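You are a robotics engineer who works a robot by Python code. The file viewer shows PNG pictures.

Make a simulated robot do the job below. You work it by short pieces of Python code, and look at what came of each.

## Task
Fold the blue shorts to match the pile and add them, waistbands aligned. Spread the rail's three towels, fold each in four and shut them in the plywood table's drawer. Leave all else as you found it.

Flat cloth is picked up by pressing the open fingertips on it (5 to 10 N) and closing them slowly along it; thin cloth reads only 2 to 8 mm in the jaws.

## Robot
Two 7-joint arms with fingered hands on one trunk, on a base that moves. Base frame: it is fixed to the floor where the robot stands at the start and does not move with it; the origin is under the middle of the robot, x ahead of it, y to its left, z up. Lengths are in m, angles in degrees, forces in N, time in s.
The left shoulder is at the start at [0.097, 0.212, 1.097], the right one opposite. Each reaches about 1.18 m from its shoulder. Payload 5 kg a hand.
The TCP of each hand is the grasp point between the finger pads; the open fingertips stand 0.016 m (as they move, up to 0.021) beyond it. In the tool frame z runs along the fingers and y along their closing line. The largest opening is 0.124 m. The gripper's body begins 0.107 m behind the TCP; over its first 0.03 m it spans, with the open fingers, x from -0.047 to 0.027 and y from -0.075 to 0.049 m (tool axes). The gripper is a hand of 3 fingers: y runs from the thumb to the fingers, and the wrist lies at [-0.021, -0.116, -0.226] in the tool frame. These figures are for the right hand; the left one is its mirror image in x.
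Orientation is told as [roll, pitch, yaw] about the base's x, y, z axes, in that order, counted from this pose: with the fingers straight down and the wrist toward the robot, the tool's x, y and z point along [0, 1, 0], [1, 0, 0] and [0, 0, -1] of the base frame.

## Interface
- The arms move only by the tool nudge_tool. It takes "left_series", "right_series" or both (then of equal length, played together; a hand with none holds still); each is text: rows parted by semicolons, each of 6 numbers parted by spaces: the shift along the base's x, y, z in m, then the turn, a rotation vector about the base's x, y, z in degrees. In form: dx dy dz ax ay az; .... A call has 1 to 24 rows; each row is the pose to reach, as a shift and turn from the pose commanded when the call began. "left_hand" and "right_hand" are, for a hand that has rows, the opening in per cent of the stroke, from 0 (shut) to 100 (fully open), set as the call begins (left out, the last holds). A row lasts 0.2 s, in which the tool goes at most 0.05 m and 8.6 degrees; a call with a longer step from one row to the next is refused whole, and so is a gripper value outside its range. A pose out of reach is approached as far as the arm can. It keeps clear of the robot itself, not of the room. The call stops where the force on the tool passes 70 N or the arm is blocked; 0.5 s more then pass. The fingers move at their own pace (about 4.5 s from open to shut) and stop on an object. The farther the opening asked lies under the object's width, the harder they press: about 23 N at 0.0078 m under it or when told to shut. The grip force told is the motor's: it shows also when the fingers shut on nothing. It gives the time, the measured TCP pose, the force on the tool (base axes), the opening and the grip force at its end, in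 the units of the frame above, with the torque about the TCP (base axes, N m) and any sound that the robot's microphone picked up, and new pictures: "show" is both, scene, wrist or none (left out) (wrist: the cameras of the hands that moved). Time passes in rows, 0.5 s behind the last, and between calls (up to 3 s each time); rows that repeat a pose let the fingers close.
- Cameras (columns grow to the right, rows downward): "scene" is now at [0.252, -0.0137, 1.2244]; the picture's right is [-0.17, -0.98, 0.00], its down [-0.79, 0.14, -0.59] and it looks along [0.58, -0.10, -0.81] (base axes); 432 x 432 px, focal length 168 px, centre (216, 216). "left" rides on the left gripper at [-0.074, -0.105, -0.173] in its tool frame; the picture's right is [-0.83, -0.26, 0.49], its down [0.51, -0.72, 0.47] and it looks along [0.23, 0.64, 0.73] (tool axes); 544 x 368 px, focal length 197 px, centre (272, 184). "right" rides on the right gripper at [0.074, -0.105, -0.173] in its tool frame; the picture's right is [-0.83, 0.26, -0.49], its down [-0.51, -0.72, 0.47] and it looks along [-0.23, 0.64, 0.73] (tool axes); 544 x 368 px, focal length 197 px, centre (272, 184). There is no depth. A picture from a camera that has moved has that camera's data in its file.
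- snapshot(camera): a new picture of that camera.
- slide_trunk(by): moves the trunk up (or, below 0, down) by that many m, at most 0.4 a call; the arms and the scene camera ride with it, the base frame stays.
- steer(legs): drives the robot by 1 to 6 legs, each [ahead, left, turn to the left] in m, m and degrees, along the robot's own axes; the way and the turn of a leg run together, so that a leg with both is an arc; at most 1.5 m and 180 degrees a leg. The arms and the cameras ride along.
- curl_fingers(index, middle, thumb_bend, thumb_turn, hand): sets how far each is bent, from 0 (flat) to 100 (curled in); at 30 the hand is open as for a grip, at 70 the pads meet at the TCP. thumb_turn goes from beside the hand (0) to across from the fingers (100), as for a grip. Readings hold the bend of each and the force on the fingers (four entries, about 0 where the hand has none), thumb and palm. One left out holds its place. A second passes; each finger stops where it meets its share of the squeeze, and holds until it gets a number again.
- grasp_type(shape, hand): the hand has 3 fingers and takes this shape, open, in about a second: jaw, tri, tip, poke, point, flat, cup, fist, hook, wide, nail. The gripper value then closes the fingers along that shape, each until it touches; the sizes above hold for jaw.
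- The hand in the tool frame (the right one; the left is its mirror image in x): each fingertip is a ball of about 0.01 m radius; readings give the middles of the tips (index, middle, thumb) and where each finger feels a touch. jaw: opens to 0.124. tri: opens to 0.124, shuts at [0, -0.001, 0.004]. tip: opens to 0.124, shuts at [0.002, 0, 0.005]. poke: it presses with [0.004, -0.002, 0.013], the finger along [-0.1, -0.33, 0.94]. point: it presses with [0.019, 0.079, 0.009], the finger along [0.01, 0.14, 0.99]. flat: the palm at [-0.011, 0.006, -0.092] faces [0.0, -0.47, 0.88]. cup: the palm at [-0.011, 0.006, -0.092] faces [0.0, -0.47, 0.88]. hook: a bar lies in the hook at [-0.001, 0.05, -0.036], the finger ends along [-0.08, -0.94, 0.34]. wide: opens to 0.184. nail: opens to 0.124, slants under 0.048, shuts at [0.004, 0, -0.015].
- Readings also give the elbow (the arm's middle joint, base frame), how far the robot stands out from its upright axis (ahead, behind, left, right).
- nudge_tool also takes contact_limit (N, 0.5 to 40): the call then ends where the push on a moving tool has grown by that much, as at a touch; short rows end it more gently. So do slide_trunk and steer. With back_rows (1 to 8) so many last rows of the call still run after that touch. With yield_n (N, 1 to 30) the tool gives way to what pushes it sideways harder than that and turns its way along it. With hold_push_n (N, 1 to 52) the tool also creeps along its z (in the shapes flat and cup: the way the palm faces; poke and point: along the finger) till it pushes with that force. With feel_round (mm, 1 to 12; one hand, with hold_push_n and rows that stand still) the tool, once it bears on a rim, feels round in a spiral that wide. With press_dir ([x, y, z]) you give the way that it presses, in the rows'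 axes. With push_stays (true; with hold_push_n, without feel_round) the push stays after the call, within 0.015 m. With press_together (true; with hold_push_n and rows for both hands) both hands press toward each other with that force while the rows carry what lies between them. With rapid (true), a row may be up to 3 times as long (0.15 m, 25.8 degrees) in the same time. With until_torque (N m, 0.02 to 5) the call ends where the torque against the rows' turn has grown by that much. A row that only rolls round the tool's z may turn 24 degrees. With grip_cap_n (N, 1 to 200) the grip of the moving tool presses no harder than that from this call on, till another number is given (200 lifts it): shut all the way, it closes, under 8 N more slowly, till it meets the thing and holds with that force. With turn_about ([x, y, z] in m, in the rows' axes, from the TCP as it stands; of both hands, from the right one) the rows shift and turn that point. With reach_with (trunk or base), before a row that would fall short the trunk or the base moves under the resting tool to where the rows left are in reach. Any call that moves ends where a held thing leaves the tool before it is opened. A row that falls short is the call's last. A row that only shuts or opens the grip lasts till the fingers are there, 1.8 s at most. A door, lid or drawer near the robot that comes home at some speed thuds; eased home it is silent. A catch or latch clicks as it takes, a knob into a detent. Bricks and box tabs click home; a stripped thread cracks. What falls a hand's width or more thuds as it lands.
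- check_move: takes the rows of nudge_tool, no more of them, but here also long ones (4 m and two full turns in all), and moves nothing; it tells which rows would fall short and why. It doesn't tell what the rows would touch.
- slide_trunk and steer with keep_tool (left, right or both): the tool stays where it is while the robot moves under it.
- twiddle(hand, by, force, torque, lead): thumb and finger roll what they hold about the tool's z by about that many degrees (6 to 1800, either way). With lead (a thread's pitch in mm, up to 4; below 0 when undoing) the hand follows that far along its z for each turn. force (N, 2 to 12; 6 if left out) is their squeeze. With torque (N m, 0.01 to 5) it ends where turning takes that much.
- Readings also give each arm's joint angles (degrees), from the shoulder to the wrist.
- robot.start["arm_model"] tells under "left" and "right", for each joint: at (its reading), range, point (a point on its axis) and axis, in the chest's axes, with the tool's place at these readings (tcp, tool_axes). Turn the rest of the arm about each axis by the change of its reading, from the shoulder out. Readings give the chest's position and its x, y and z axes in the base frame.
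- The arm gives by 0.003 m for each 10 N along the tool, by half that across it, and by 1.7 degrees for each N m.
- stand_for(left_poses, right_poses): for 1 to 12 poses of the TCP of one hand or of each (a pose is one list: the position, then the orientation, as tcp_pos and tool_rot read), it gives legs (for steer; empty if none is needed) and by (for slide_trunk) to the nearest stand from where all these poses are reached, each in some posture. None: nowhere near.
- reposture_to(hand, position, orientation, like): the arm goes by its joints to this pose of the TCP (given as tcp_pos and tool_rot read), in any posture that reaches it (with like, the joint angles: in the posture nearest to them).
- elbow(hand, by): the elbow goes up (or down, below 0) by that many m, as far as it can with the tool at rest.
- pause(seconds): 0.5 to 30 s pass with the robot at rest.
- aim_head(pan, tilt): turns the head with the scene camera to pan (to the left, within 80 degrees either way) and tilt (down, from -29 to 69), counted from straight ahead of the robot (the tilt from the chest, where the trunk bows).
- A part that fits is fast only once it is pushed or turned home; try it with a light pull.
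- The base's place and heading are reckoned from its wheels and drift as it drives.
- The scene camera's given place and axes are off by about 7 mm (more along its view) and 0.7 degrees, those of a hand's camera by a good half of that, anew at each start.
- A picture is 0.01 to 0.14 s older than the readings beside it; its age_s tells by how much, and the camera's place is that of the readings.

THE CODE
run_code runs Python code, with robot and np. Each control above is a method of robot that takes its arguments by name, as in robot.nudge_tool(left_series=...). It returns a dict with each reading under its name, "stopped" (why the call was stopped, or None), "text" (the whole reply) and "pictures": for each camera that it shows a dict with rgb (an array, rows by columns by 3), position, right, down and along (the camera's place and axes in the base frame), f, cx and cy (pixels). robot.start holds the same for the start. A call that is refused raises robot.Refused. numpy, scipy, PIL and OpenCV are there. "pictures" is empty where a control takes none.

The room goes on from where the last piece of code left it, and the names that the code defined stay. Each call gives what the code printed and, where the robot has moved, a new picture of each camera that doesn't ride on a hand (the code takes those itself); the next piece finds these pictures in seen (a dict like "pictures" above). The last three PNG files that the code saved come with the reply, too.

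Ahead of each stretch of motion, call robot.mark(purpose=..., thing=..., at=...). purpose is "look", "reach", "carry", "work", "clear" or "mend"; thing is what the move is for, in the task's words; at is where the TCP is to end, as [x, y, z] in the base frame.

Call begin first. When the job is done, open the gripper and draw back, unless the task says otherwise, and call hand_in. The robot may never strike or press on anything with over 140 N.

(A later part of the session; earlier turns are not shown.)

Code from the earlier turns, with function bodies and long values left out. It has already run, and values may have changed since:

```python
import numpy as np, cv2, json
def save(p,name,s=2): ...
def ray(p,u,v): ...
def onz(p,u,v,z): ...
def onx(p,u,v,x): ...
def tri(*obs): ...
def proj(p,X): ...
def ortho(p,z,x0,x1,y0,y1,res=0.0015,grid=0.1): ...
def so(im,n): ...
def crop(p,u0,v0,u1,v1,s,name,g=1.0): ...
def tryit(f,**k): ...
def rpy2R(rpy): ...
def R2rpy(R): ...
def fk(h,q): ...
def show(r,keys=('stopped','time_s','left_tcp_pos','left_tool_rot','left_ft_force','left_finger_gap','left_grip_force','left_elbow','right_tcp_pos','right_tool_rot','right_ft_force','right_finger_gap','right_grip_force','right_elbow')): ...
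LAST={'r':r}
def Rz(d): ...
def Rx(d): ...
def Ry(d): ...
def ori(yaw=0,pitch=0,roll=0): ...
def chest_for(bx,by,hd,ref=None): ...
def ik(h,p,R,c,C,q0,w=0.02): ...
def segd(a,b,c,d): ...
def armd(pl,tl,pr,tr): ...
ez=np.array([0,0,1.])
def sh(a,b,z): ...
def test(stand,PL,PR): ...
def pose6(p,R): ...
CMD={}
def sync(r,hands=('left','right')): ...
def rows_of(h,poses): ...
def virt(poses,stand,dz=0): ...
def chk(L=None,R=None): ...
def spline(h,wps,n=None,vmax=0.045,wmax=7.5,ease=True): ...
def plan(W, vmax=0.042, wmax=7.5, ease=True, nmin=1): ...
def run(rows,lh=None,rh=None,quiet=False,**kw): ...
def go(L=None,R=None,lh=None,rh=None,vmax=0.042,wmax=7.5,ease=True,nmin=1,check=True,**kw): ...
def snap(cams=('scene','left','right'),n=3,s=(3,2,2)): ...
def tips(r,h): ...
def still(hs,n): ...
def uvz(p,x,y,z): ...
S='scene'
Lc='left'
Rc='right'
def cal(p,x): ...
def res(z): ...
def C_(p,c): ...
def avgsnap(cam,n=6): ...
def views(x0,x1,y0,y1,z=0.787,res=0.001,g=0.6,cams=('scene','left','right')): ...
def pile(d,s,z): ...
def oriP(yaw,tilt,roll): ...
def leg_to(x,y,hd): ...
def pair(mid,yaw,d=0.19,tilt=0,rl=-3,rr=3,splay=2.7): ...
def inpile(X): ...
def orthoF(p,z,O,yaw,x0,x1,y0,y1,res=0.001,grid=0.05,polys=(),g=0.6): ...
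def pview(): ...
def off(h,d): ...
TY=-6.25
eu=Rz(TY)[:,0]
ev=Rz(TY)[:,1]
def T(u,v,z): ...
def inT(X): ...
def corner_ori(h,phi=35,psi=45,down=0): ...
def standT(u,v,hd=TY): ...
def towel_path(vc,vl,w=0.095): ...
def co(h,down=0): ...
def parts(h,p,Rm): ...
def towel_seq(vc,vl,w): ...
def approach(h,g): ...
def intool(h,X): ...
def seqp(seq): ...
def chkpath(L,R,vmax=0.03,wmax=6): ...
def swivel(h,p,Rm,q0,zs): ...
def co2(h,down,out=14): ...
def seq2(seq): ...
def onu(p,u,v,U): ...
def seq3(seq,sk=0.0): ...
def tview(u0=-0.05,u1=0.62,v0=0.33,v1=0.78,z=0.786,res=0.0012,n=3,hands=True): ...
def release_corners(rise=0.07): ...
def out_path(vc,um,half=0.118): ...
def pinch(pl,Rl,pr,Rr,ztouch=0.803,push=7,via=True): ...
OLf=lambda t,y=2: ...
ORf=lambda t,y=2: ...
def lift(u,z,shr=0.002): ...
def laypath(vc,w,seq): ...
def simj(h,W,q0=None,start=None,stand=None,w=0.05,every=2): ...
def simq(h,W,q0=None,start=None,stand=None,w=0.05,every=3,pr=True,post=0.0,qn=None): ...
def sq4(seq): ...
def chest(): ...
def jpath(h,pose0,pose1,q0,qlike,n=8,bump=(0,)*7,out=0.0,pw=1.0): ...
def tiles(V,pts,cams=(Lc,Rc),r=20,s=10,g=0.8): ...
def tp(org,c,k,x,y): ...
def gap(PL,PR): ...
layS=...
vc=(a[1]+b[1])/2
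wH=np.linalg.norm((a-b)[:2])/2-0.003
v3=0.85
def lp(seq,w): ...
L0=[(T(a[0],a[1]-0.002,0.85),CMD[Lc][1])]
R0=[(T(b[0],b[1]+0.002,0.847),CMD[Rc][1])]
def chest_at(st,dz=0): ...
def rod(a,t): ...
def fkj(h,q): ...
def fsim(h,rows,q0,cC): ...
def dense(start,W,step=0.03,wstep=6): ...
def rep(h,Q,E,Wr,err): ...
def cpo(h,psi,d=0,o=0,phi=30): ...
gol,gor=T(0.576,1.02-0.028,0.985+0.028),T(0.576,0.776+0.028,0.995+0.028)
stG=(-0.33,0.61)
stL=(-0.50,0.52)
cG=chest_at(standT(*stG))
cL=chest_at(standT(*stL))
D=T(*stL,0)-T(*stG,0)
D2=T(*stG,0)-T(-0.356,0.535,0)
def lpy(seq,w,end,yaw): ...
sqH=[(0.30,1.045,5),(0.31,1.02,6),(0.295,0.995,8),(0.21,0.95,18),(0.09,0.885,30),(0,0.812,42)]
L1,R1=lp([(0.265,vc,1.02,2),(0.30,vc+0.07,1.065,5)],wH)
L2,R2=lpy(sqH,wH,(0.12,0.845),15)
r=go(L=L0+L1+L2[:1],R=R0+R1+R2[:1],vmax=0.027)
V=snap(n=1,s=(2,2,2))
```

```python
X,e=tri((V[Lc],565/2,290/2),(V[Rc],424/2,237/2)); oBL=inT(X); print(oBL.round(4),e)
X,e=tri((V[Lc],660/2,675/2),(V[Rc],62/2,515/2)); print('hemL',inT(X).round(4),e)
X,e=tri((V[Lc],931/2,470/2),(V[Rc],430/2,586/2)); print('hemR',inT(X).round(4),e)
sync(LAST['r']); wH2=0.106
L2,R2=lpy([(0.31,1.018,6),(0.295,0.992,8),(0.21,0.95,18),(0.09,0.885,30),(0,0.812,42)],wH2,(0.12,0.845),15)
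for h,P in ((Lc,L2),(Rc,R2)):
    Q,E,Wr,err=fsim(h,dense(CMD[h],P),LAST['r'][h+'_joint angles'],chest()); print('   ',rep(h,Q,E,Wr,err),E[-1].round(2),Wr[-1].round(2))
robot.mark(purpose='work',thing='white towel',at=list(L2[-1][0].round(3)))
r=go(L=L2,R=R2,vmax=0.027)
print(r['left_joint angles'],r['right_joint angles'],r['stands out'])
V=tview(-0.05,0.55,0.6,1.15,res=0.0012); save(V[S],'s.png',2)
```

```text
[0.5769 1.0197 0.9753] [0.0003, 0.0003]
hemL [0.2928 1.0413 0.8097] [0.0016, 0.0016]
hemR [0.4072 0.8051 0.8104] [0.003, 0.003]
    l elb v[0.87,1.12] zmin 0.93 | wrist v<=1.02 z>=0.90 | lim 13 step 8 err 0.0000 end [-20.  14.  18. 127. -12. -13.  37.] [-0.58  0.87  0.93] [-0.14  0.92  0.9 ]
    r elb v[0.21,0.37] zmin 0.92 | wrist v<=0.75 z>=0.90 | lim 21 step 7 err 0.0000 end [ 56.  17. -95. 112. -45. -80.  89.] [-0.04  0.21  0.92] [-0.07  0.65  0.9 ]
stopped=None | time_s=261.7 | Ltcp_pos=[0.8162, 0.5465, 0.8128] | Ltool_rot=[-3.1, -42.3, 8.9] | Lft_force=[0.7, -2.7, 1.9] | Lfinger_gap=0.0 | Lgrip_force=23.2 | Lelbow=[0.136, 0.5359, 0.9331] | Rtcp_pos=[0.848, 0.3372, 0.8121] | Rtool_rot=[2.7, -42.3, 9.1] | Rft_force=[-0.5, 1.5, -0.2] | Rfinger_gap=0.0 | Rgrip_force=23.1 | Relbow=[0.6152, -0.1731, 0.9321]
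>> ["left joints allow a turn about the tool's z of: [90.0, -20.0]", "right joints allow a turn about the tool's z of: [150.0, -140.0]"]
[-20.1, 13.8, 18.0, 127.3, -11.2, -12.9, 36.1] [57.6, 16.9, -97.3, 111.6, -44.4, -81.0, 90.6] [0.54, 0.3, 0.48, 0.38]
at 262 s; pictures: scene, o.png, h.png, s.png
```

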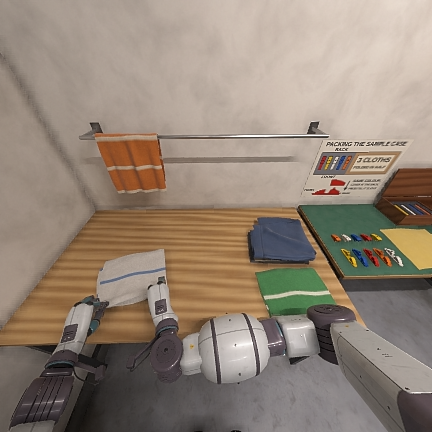

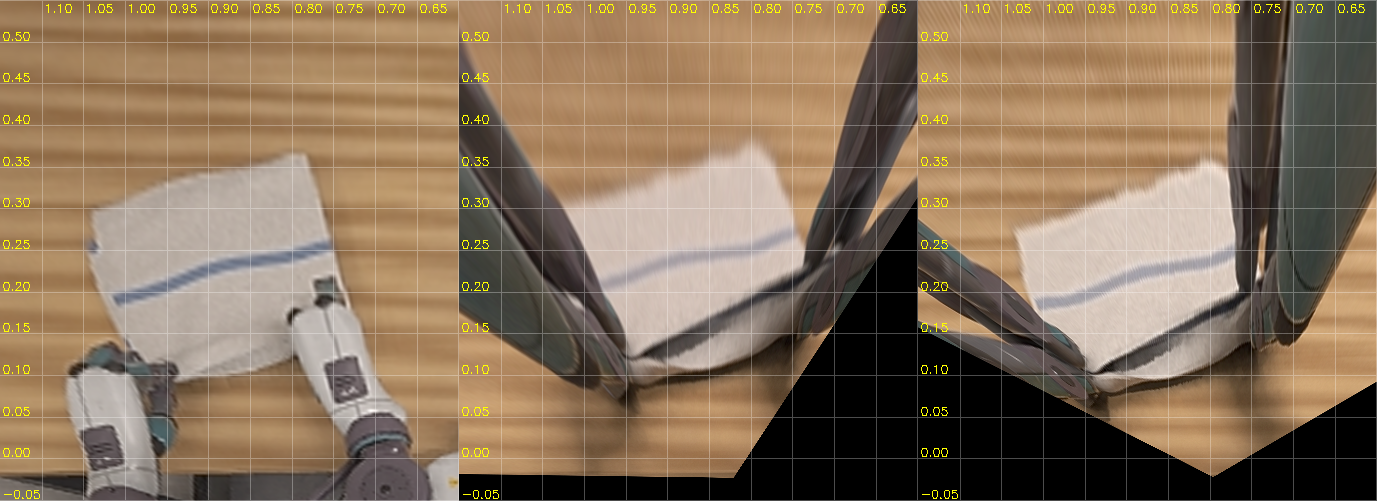

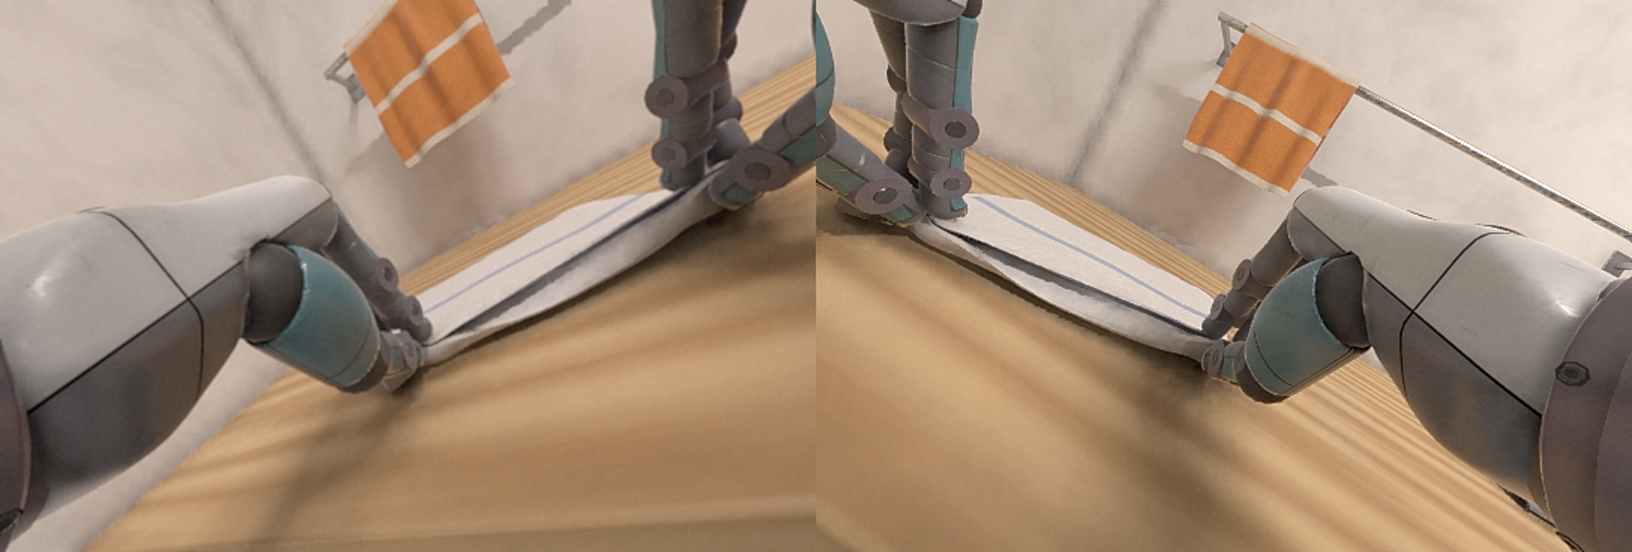

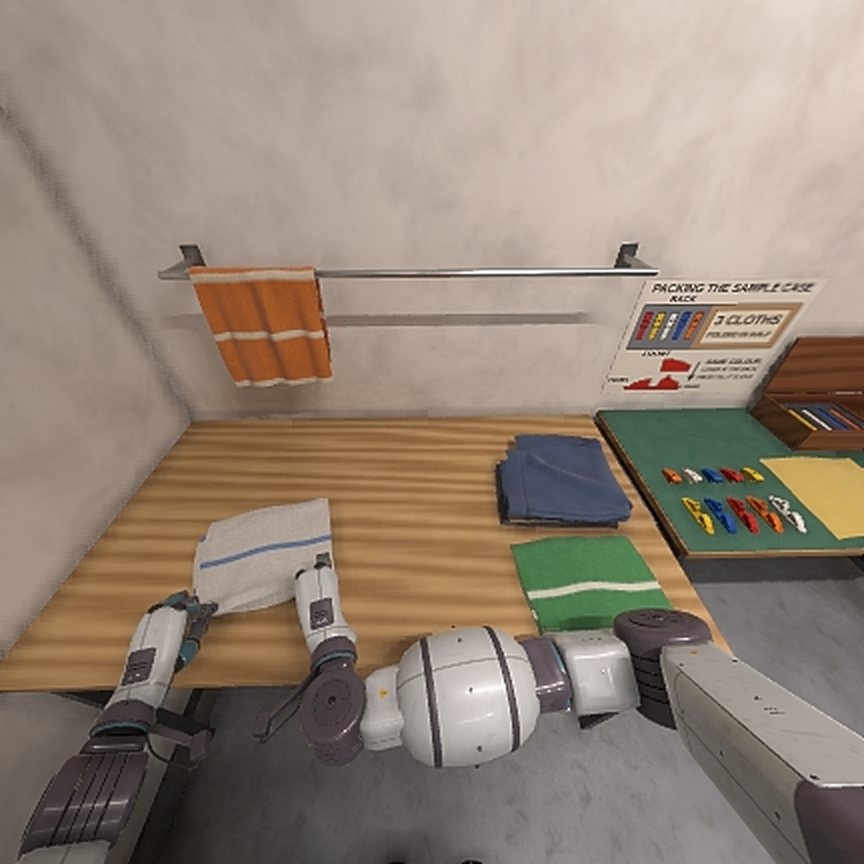

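```python
V={c:avgsnap(c,10) for c in (S,Lc,Rc)}
crop(V[S],80,238,180,318,11,'a.png',0.7)
crop(V[Rc],40,100,300,260,5,'b.png',0.9)
```

```text
at 262 s; pictures: a.png, b.png
```

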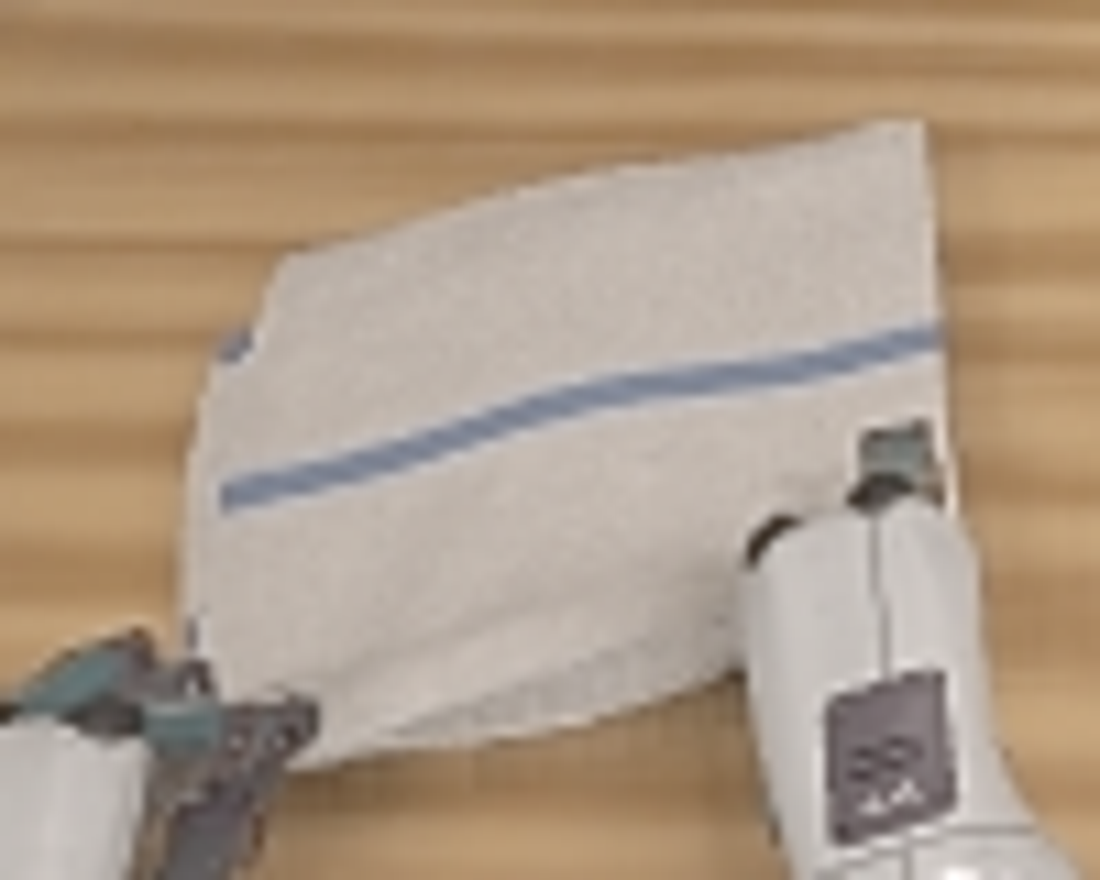

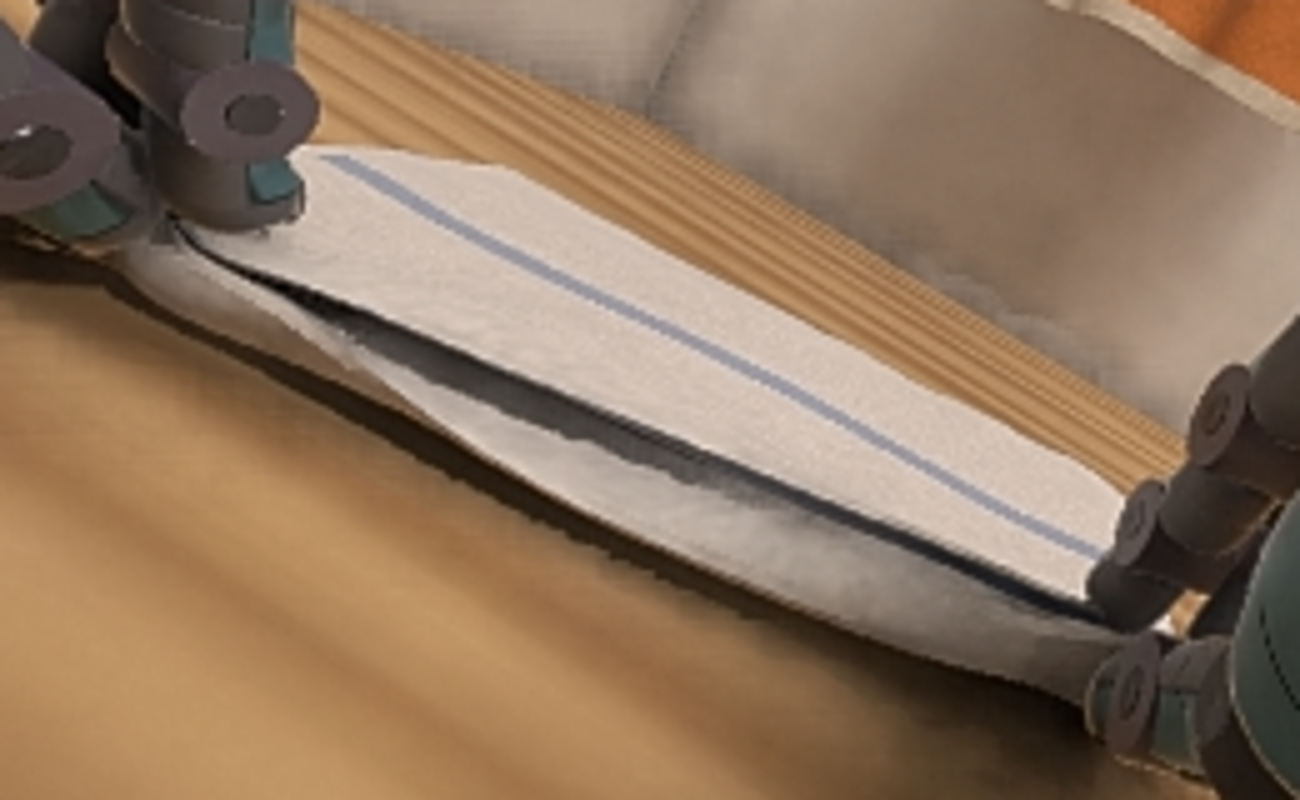

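```python
d_=-0.05*eu-0.004*ev
P={h:[(CMD[h][0]+0.4*d_+0.012*ez,CMD[h][1]),(CMD[h][0]+d_+0.002*ez,CMD[h][1])] for h in (Lc,Rc)}
for h in P:
    Q,E,Wr,err=fsim(h,dense(CMD[h],P[h]),LAST['r'][h+'_joint angles'],chest()); print('   ',rep(h,Q,E,Wr,err),E[-1].round(2),Wr[-1].round(2))
robot.mark(purpose='work',thing='white towel',at=list(P[Lc][-1][0].round(3)))
r=go(L=P[Lc],R=P[Rc],vmax=0.015)
V=tview(-0.05,0.55,0.6,1.15,res=0.0012,n=6); crop(V[S],70,245,180,335,10,'a.png',0.7)
```

```text
l elb v[0.84,0.86] zmin 0.95 | wrist v<=0.92 z>=0.90 | lim 14 step 2 err 0.0003 end [-27.  11.  20. 130. -12.  -9.  36.] [-0.63  0.84  0.96] [-0.19  0.91  0.9 ]
    r elb v[0.21,0.21] zmin 0.92 | wrist v<=0.65 z>=0.90 | lim 29 step 1 err 0.0003 end [  55.   17. -100.  115.  -47.  -85.   89.] [-0.05  0.21  0.92] [-0.12  0.65  0.9 ]
stopped=None | time_s=263.4 | Ltcp_pos=[0.766, 0.5473, 0.814] | Ltool_rot=[-3.1, -42.2, 8.8] | Lft_force=[1.3, -3.1, 0.3] | Lfinger_gap=0.0 | Lgrip_force=23.0 | Lelbow=[0.089, 0.5191, 0.9629] | Rtcp_pos=[0.7981, 0.3387, 0.814] | Rtool_rot=[2.6, -42.2, 9.2] | Rft_force=[-0.6, 1.3, 0.1] | Rfinger_gap=0.0 | Rgrip_force=23.2 | Relbow=[0.5962, -0.172, 0.919]
>> ["left joints allow a turn about the tool's z of: [90.0, -20.0]", "right joints allow a turn about the tool's z of: [150.0, -150.0]"]
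at 263 s; pictures: scene, o.png, h.png, a.png
```

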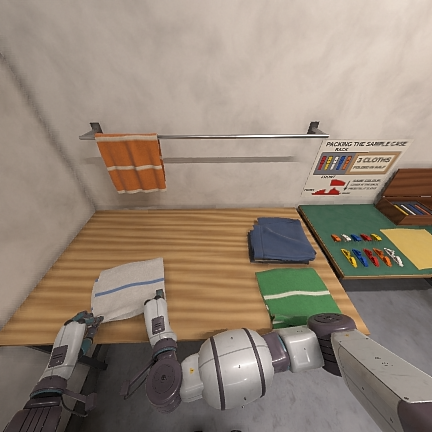

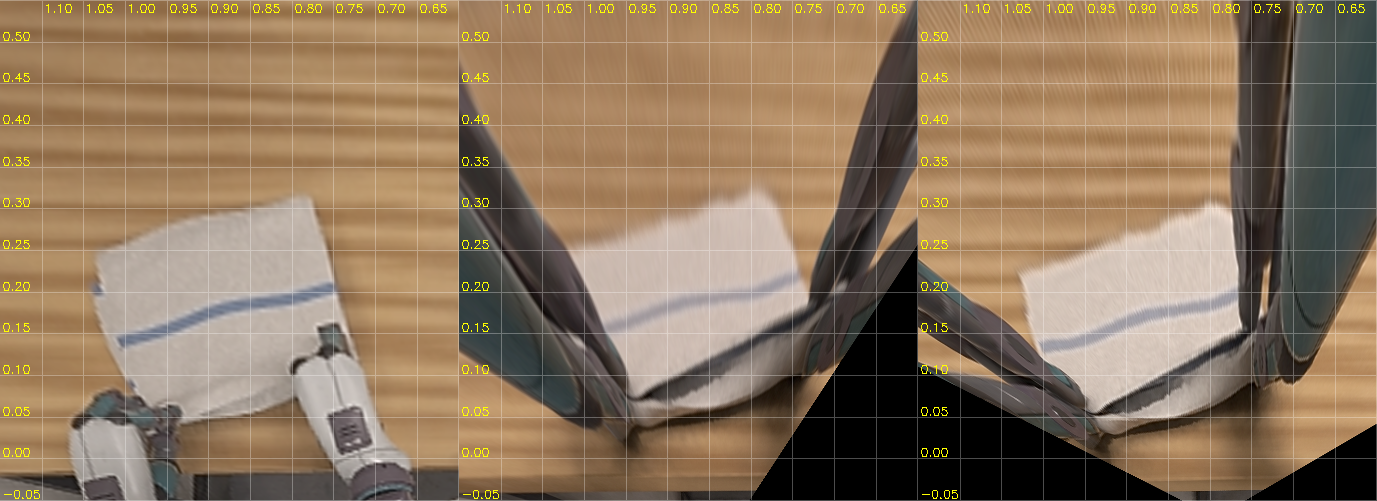

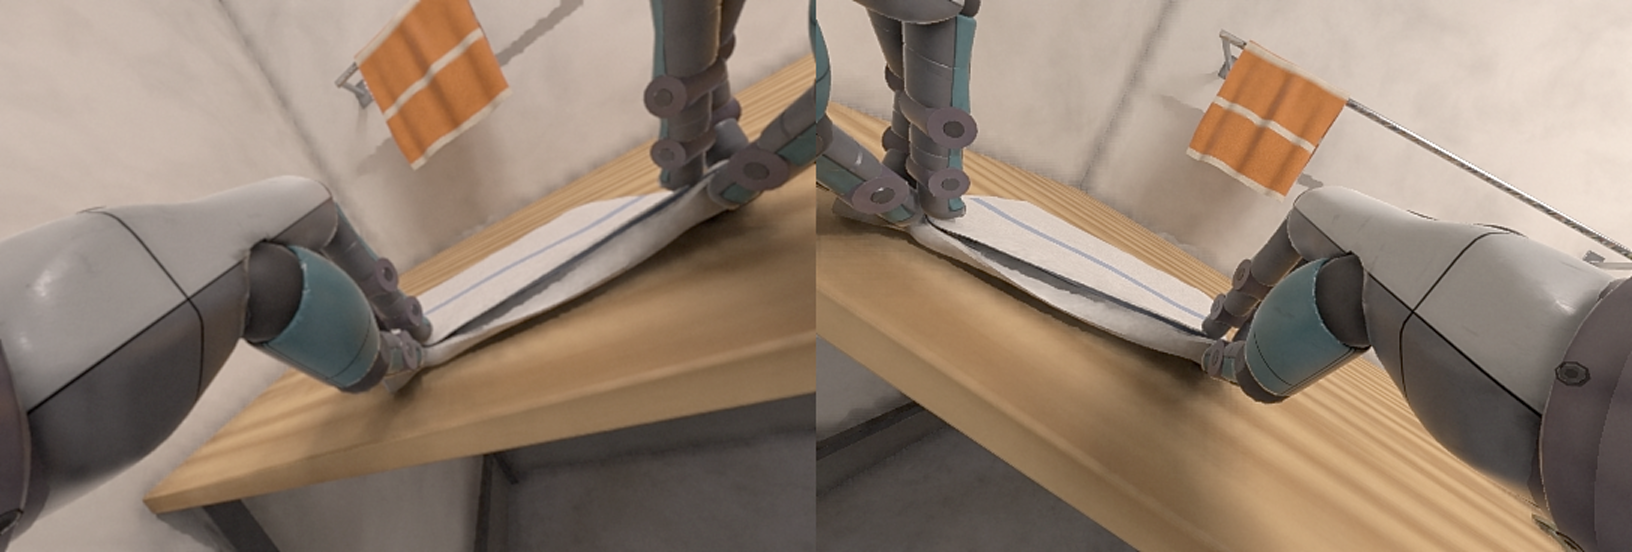

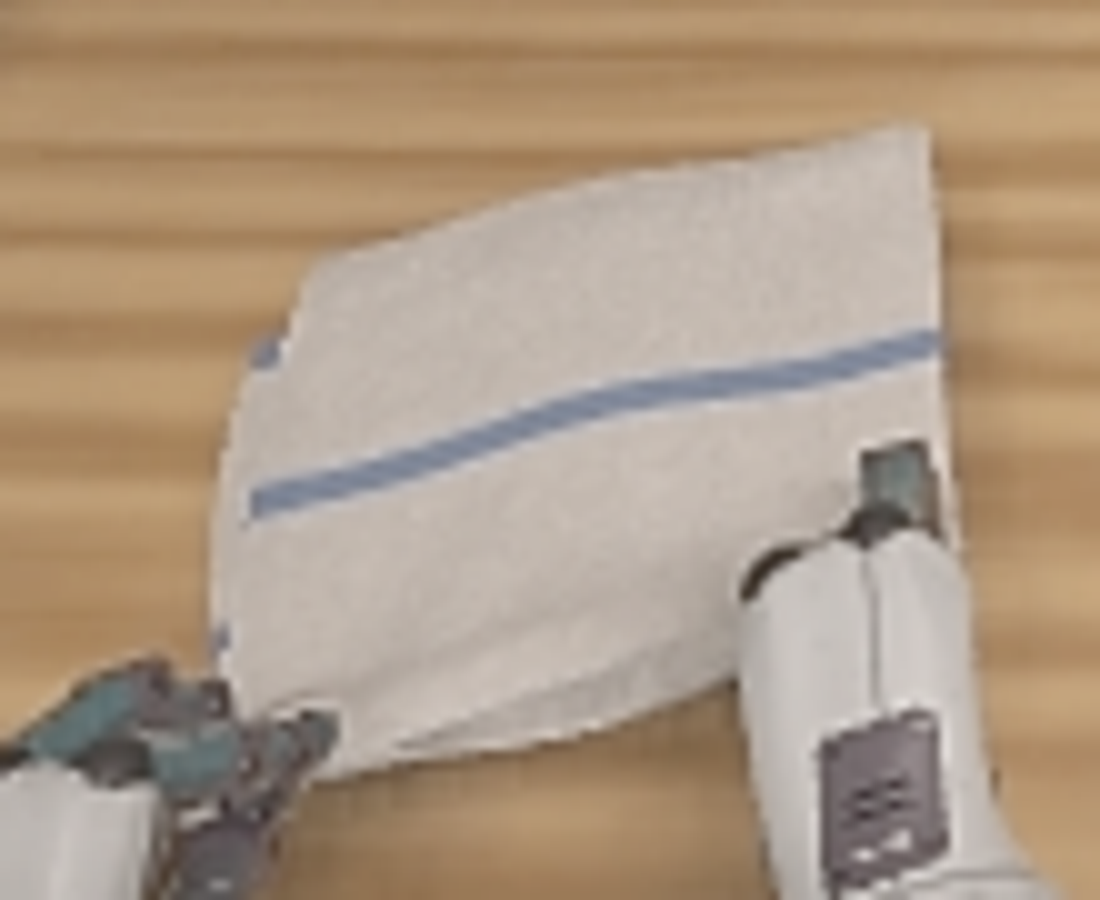

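```python
endW=(0.085,0.842)
L2,R2=lpy([(0.04,0.88,36),(0.14,1.0,24),(0.25,1.06,16),(0.36,1.045,14)],0.107,endW,15)
for h,P in ((Lc,L2),(Rc,R2)):
    Q,E,Wr,err=fsim(h,dense(CMD[h],P),LAST['r'][h+'_joint angles'],chest()); print('   ',rep(h,Q,E,Wr,err),E[-1].round(2),Wr[-1].round(2),parts(h,*P[-1])['knuckle'])
robot.mark(purpose='mend',thing='white towel',at=list(L2[-1][0].round(3)))
r=go(L=L2,R=R2,vmax=0.025)
print(r['left_joint angles'],r['right_joint angles'],r['stands out'])
V=snap(n=1,s=(2,2,2))
```

```text
l elb v[0.88,1.18] zmin 0.96 | wrist v<=1.03 z>=0.93 | lim 5 step 7 err 0.0000 end [ 46.  59. -13. 104.  39. -67.  35.] [-0.17  1.14  1.09] [0.24 1.03 1.23] [0.428 1.048 1.154]
    r elb v[0.21,0.37] zmin 0.93 | wrist v<=0.76 z>=0.93 | lim 21 step 6 err 0.0000 end [ 85.  -2. -65.  78.  20. -74.  53.] [0.13 0.37 1.12] [0.31 0.76 1.23] [0.485 0.835 1.154]
stopped=None | time_s=267.8 | Ltcp_pos=[1.1366, 0.6028, 1.0458] | Ltool_rot=[-2.4, -13.9, 7.7] | Lft_force=[0.6, -2.2, -0.6] | Lfinger_gap=0.0 | Lgrip_force=22.8 | Lelbow=[0.58, 0.767, 1.0891] | Rtcp_pos=[1.1683, 0.392, 1.0459] | Rtool_rot=[2.1, -14.0, 10.3] | Rft_force=[-1.0, 1.9, -0.8] | Rfinger_gap=0.0 | Rgrip_force=22.8 | Relbow=[0.7961, -0.0418, 1.135]
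>> ["left joints allow a turn about the tool's z of: [200.0, -70.0]", "right joints allow a turn about the tool's z of: [80.0, -120.0]"]
[45.8, 58.1, -12.5, 104.3, 38.5, -67.3, 34.9] [87.4, -1.4, -67.9, 77.7, 21.9, -72.9, 55.4] [0.87, 0.26, 0.71, 0.28]
at 270 s; pictures: scene, s.png, l.png, r.png
```

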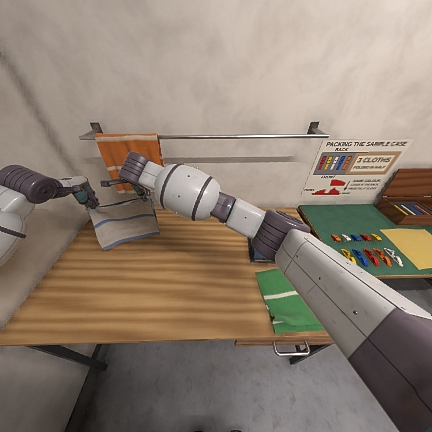

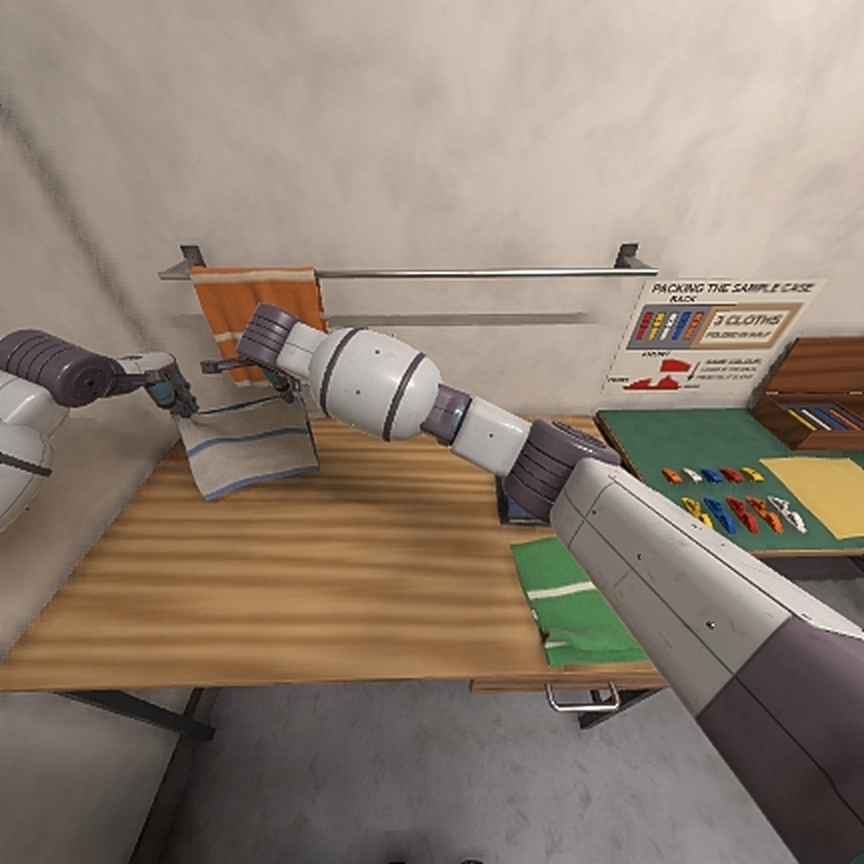

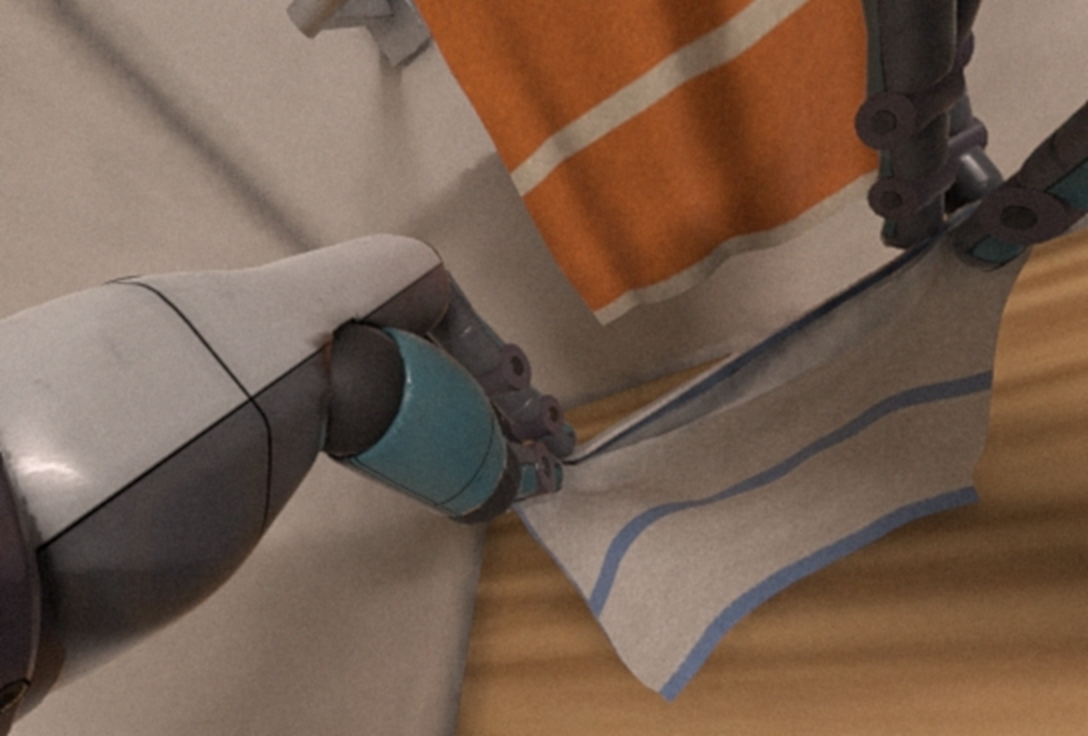

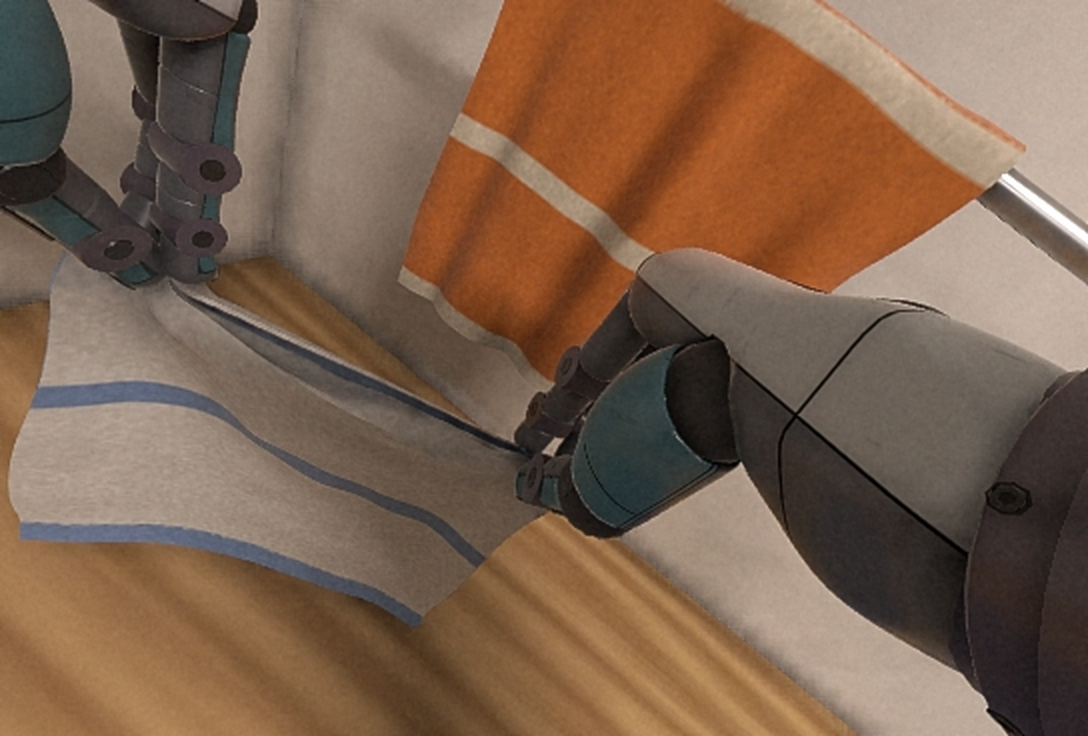

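```python
V={c:avgsnap(c,4) for c in (S,Lc,Rc)}
print(inT(CMD[Lc][0]).round(3),inT(CMD[Rc][0]).round(3))
for n_,a,b in (('hemL',(668,700),(20,540)),('hemR',(976,500),(418,627)),('stripeL',(595,610),(33,397)),('stripeR',(991,380),(480,562)),('oBL',(603,325),(398,281))):
    X,e=tri((V[Lc],a[0]/2,a[1]/2),(V[Rc],b[0]/2,b[1]/2)); print(n_,inT(X).round(4),e)
crop(V[S],80,185,180,260,11,'a.png',0.6)
```

```text
[0.405 1.039 1.045] [0.46  0.832 1.045]
hemL [0.3353 1.0607 0.7982] [0.0004, 0.0004]
hemR [0.4459 0.8101 0.795 ] [0.0003, 0.0003]
stripeL [0.36   1.0544 0.9388] [0.0005, 0.0005]
stripeR [0.4455 0.8163 0.9391] [0.0005, 0.0005]
oBL [0.5701 1.0155 0.9817] [0.0011, 0.0011]
at 270 s; pictures: a.png
```

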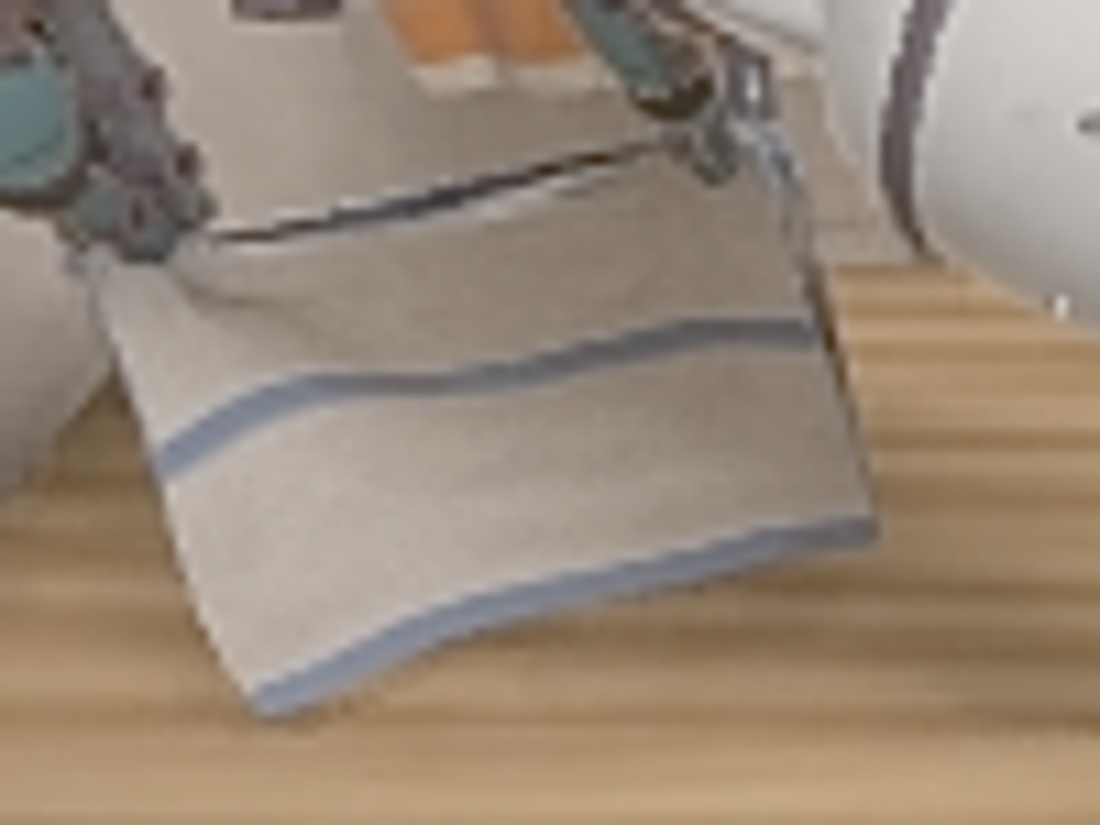

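```python
L2,R2=lpy([(0.335,1.021,14),(0.25,0.99,17),(0.18,0.96,22),(0.09,0.892,32),(0,0.813,42)],0.107,endW,15)
for h,P in ((Lc,L2),(Rc,R2)):
    Q,E,Wr,err=fsim(h,dense(CMD[h],P),LAST['r'][h+'_joint angles'],chest()); print('   ',rep(h,Q,E,Wr,err),E[-1].round(2),Wr[-1].round(2))
robot.mark(purpose='mend',thing='white towel',at=list(L2[-1][0].round(3)))
r=go(L=L2,R=R2,vmax=0.022)
print(r['left_joint angles'],r['right_joint angles'],r['stands out'])
V=tview(-0.05,0.55,0.6,1.15,res=0.0012,n=6); crop(V[S],70,245,180,335,10,'a.png',0.7)
```

```text
l elb v[0.87,1.17] zmin 0.96 | wrist v<=1.02 z>=0.90 | lim 10 step 8 err 0.0000 end [-26.  14.  18. 129. -23. -11.  49.] [-0.62  0.87  0.96] [-0.18  0.92  0.9 ]
    r elb v[0.21,0.35] zmin 0.93 | wrist v<=0.75 z>=0.90 | lim 22 step 6 err 0.0003 end [  56.   17. -100.  114.  -46.  -84.   90.] [-0.04  0.21  0.93] [-0.11  0.65  0.9 ]
stopped=None | time_s=274.7 | Ltcp_pos=[0.7796, 0.5474, 0.8133] | Ltool_rot=[-3.1, -42.0, 8.8] | Lft_force=[1.6, -3.3, 0.5] | Lfinger_gap=0.0 | Lgrip_force=22.6 | Lelbow=[0.1021, 0.5391, 0.9601] | Rtcp_pos=[0.8124, 0.3371, 0.8127] | Rtool_rot=[2.9, -42.0, 8.9] | Rft_force=[-0.7, 2.1, -0.5] | Rfinger_gap=0.0 | Rgrip_force=23.2 | Relbow=[0.6071, -0.1731, 0.9258]
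>> ["left joints allow a turn about the tool's z of: [90.0, -30.0]", "right joints allow a turn about the tool's z of: [150.0, -150.0]"]
[-25.4, 13.8, 18.5, 129.2, -20.4, -10.7, 46.3] [56.5, 17.0, -99.8, 114.2, -46.0, -84.4, 90.4] [0.5, 0.34, 0.48, 0.39]
at 275 s; pictures: scene, o.png, h.png, a.png
```

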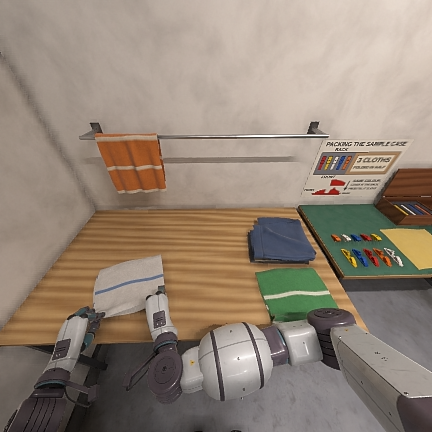

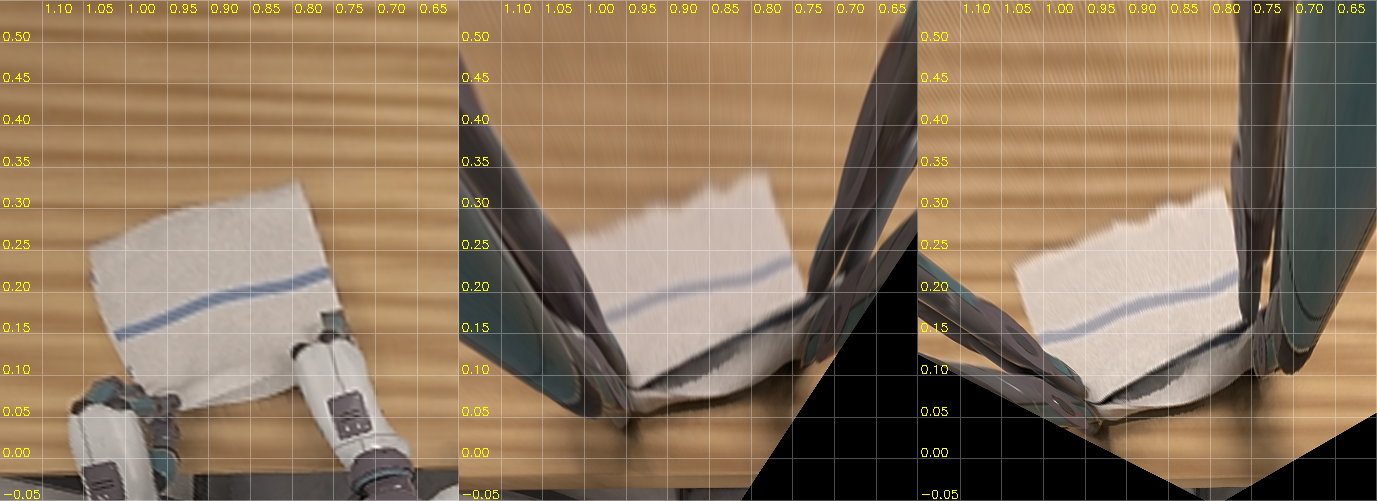

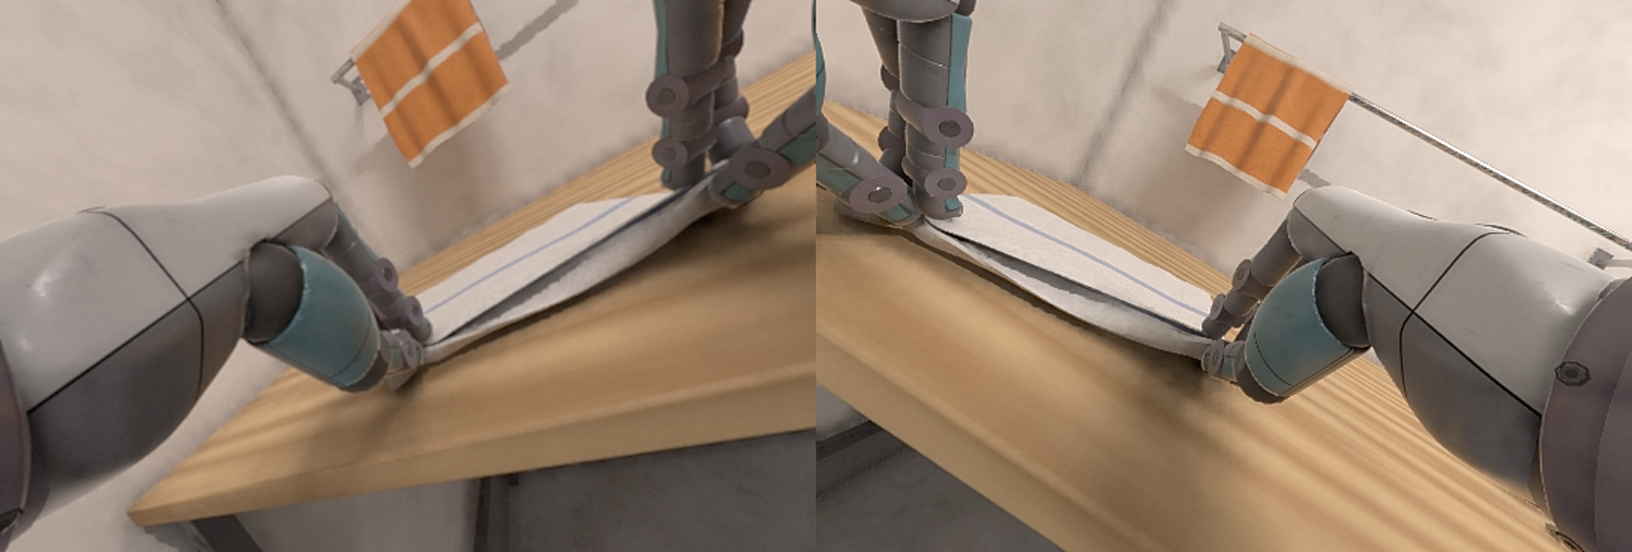

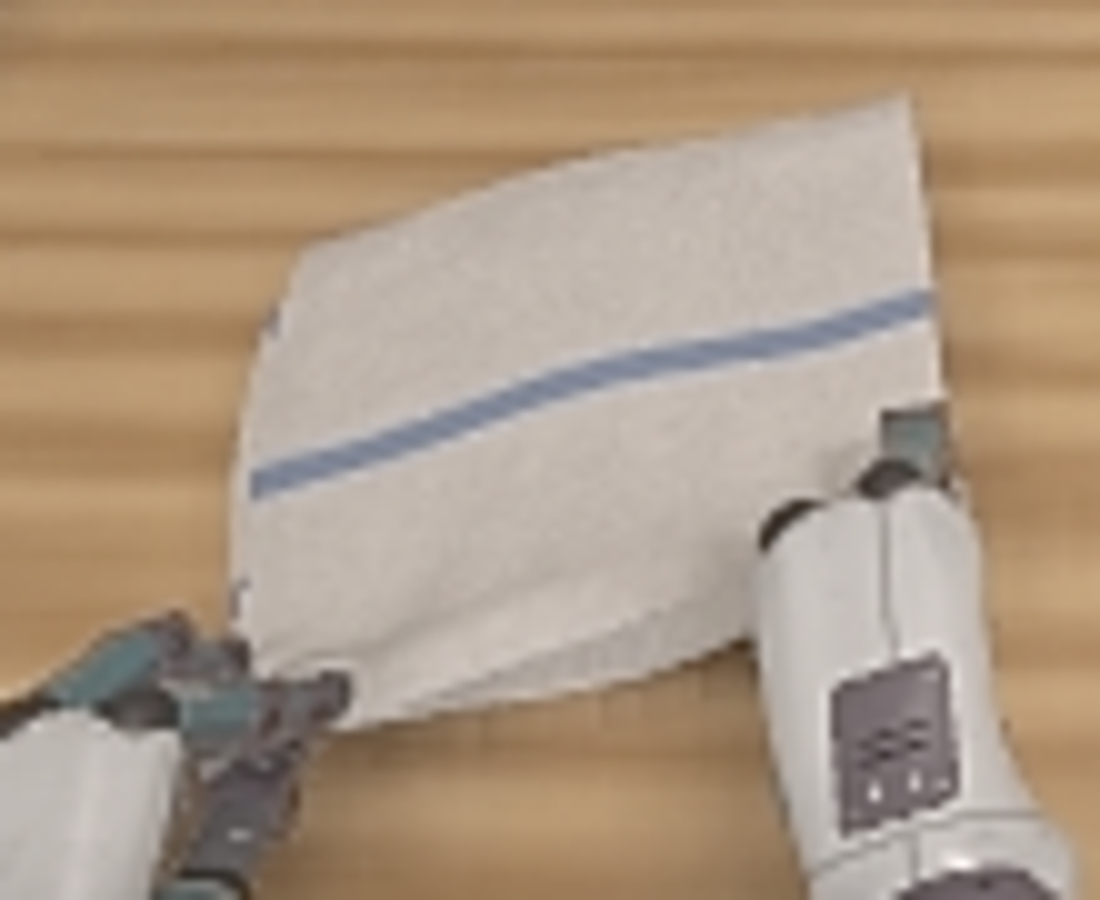

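```python
org=tiles(V,[T(0.573,1.017,0.979),T(0.572,0.776,0.994)],cams=(S,Lc,Rc),r=12,s=14)
```

```text
at 275 s; pictures: a.png
```

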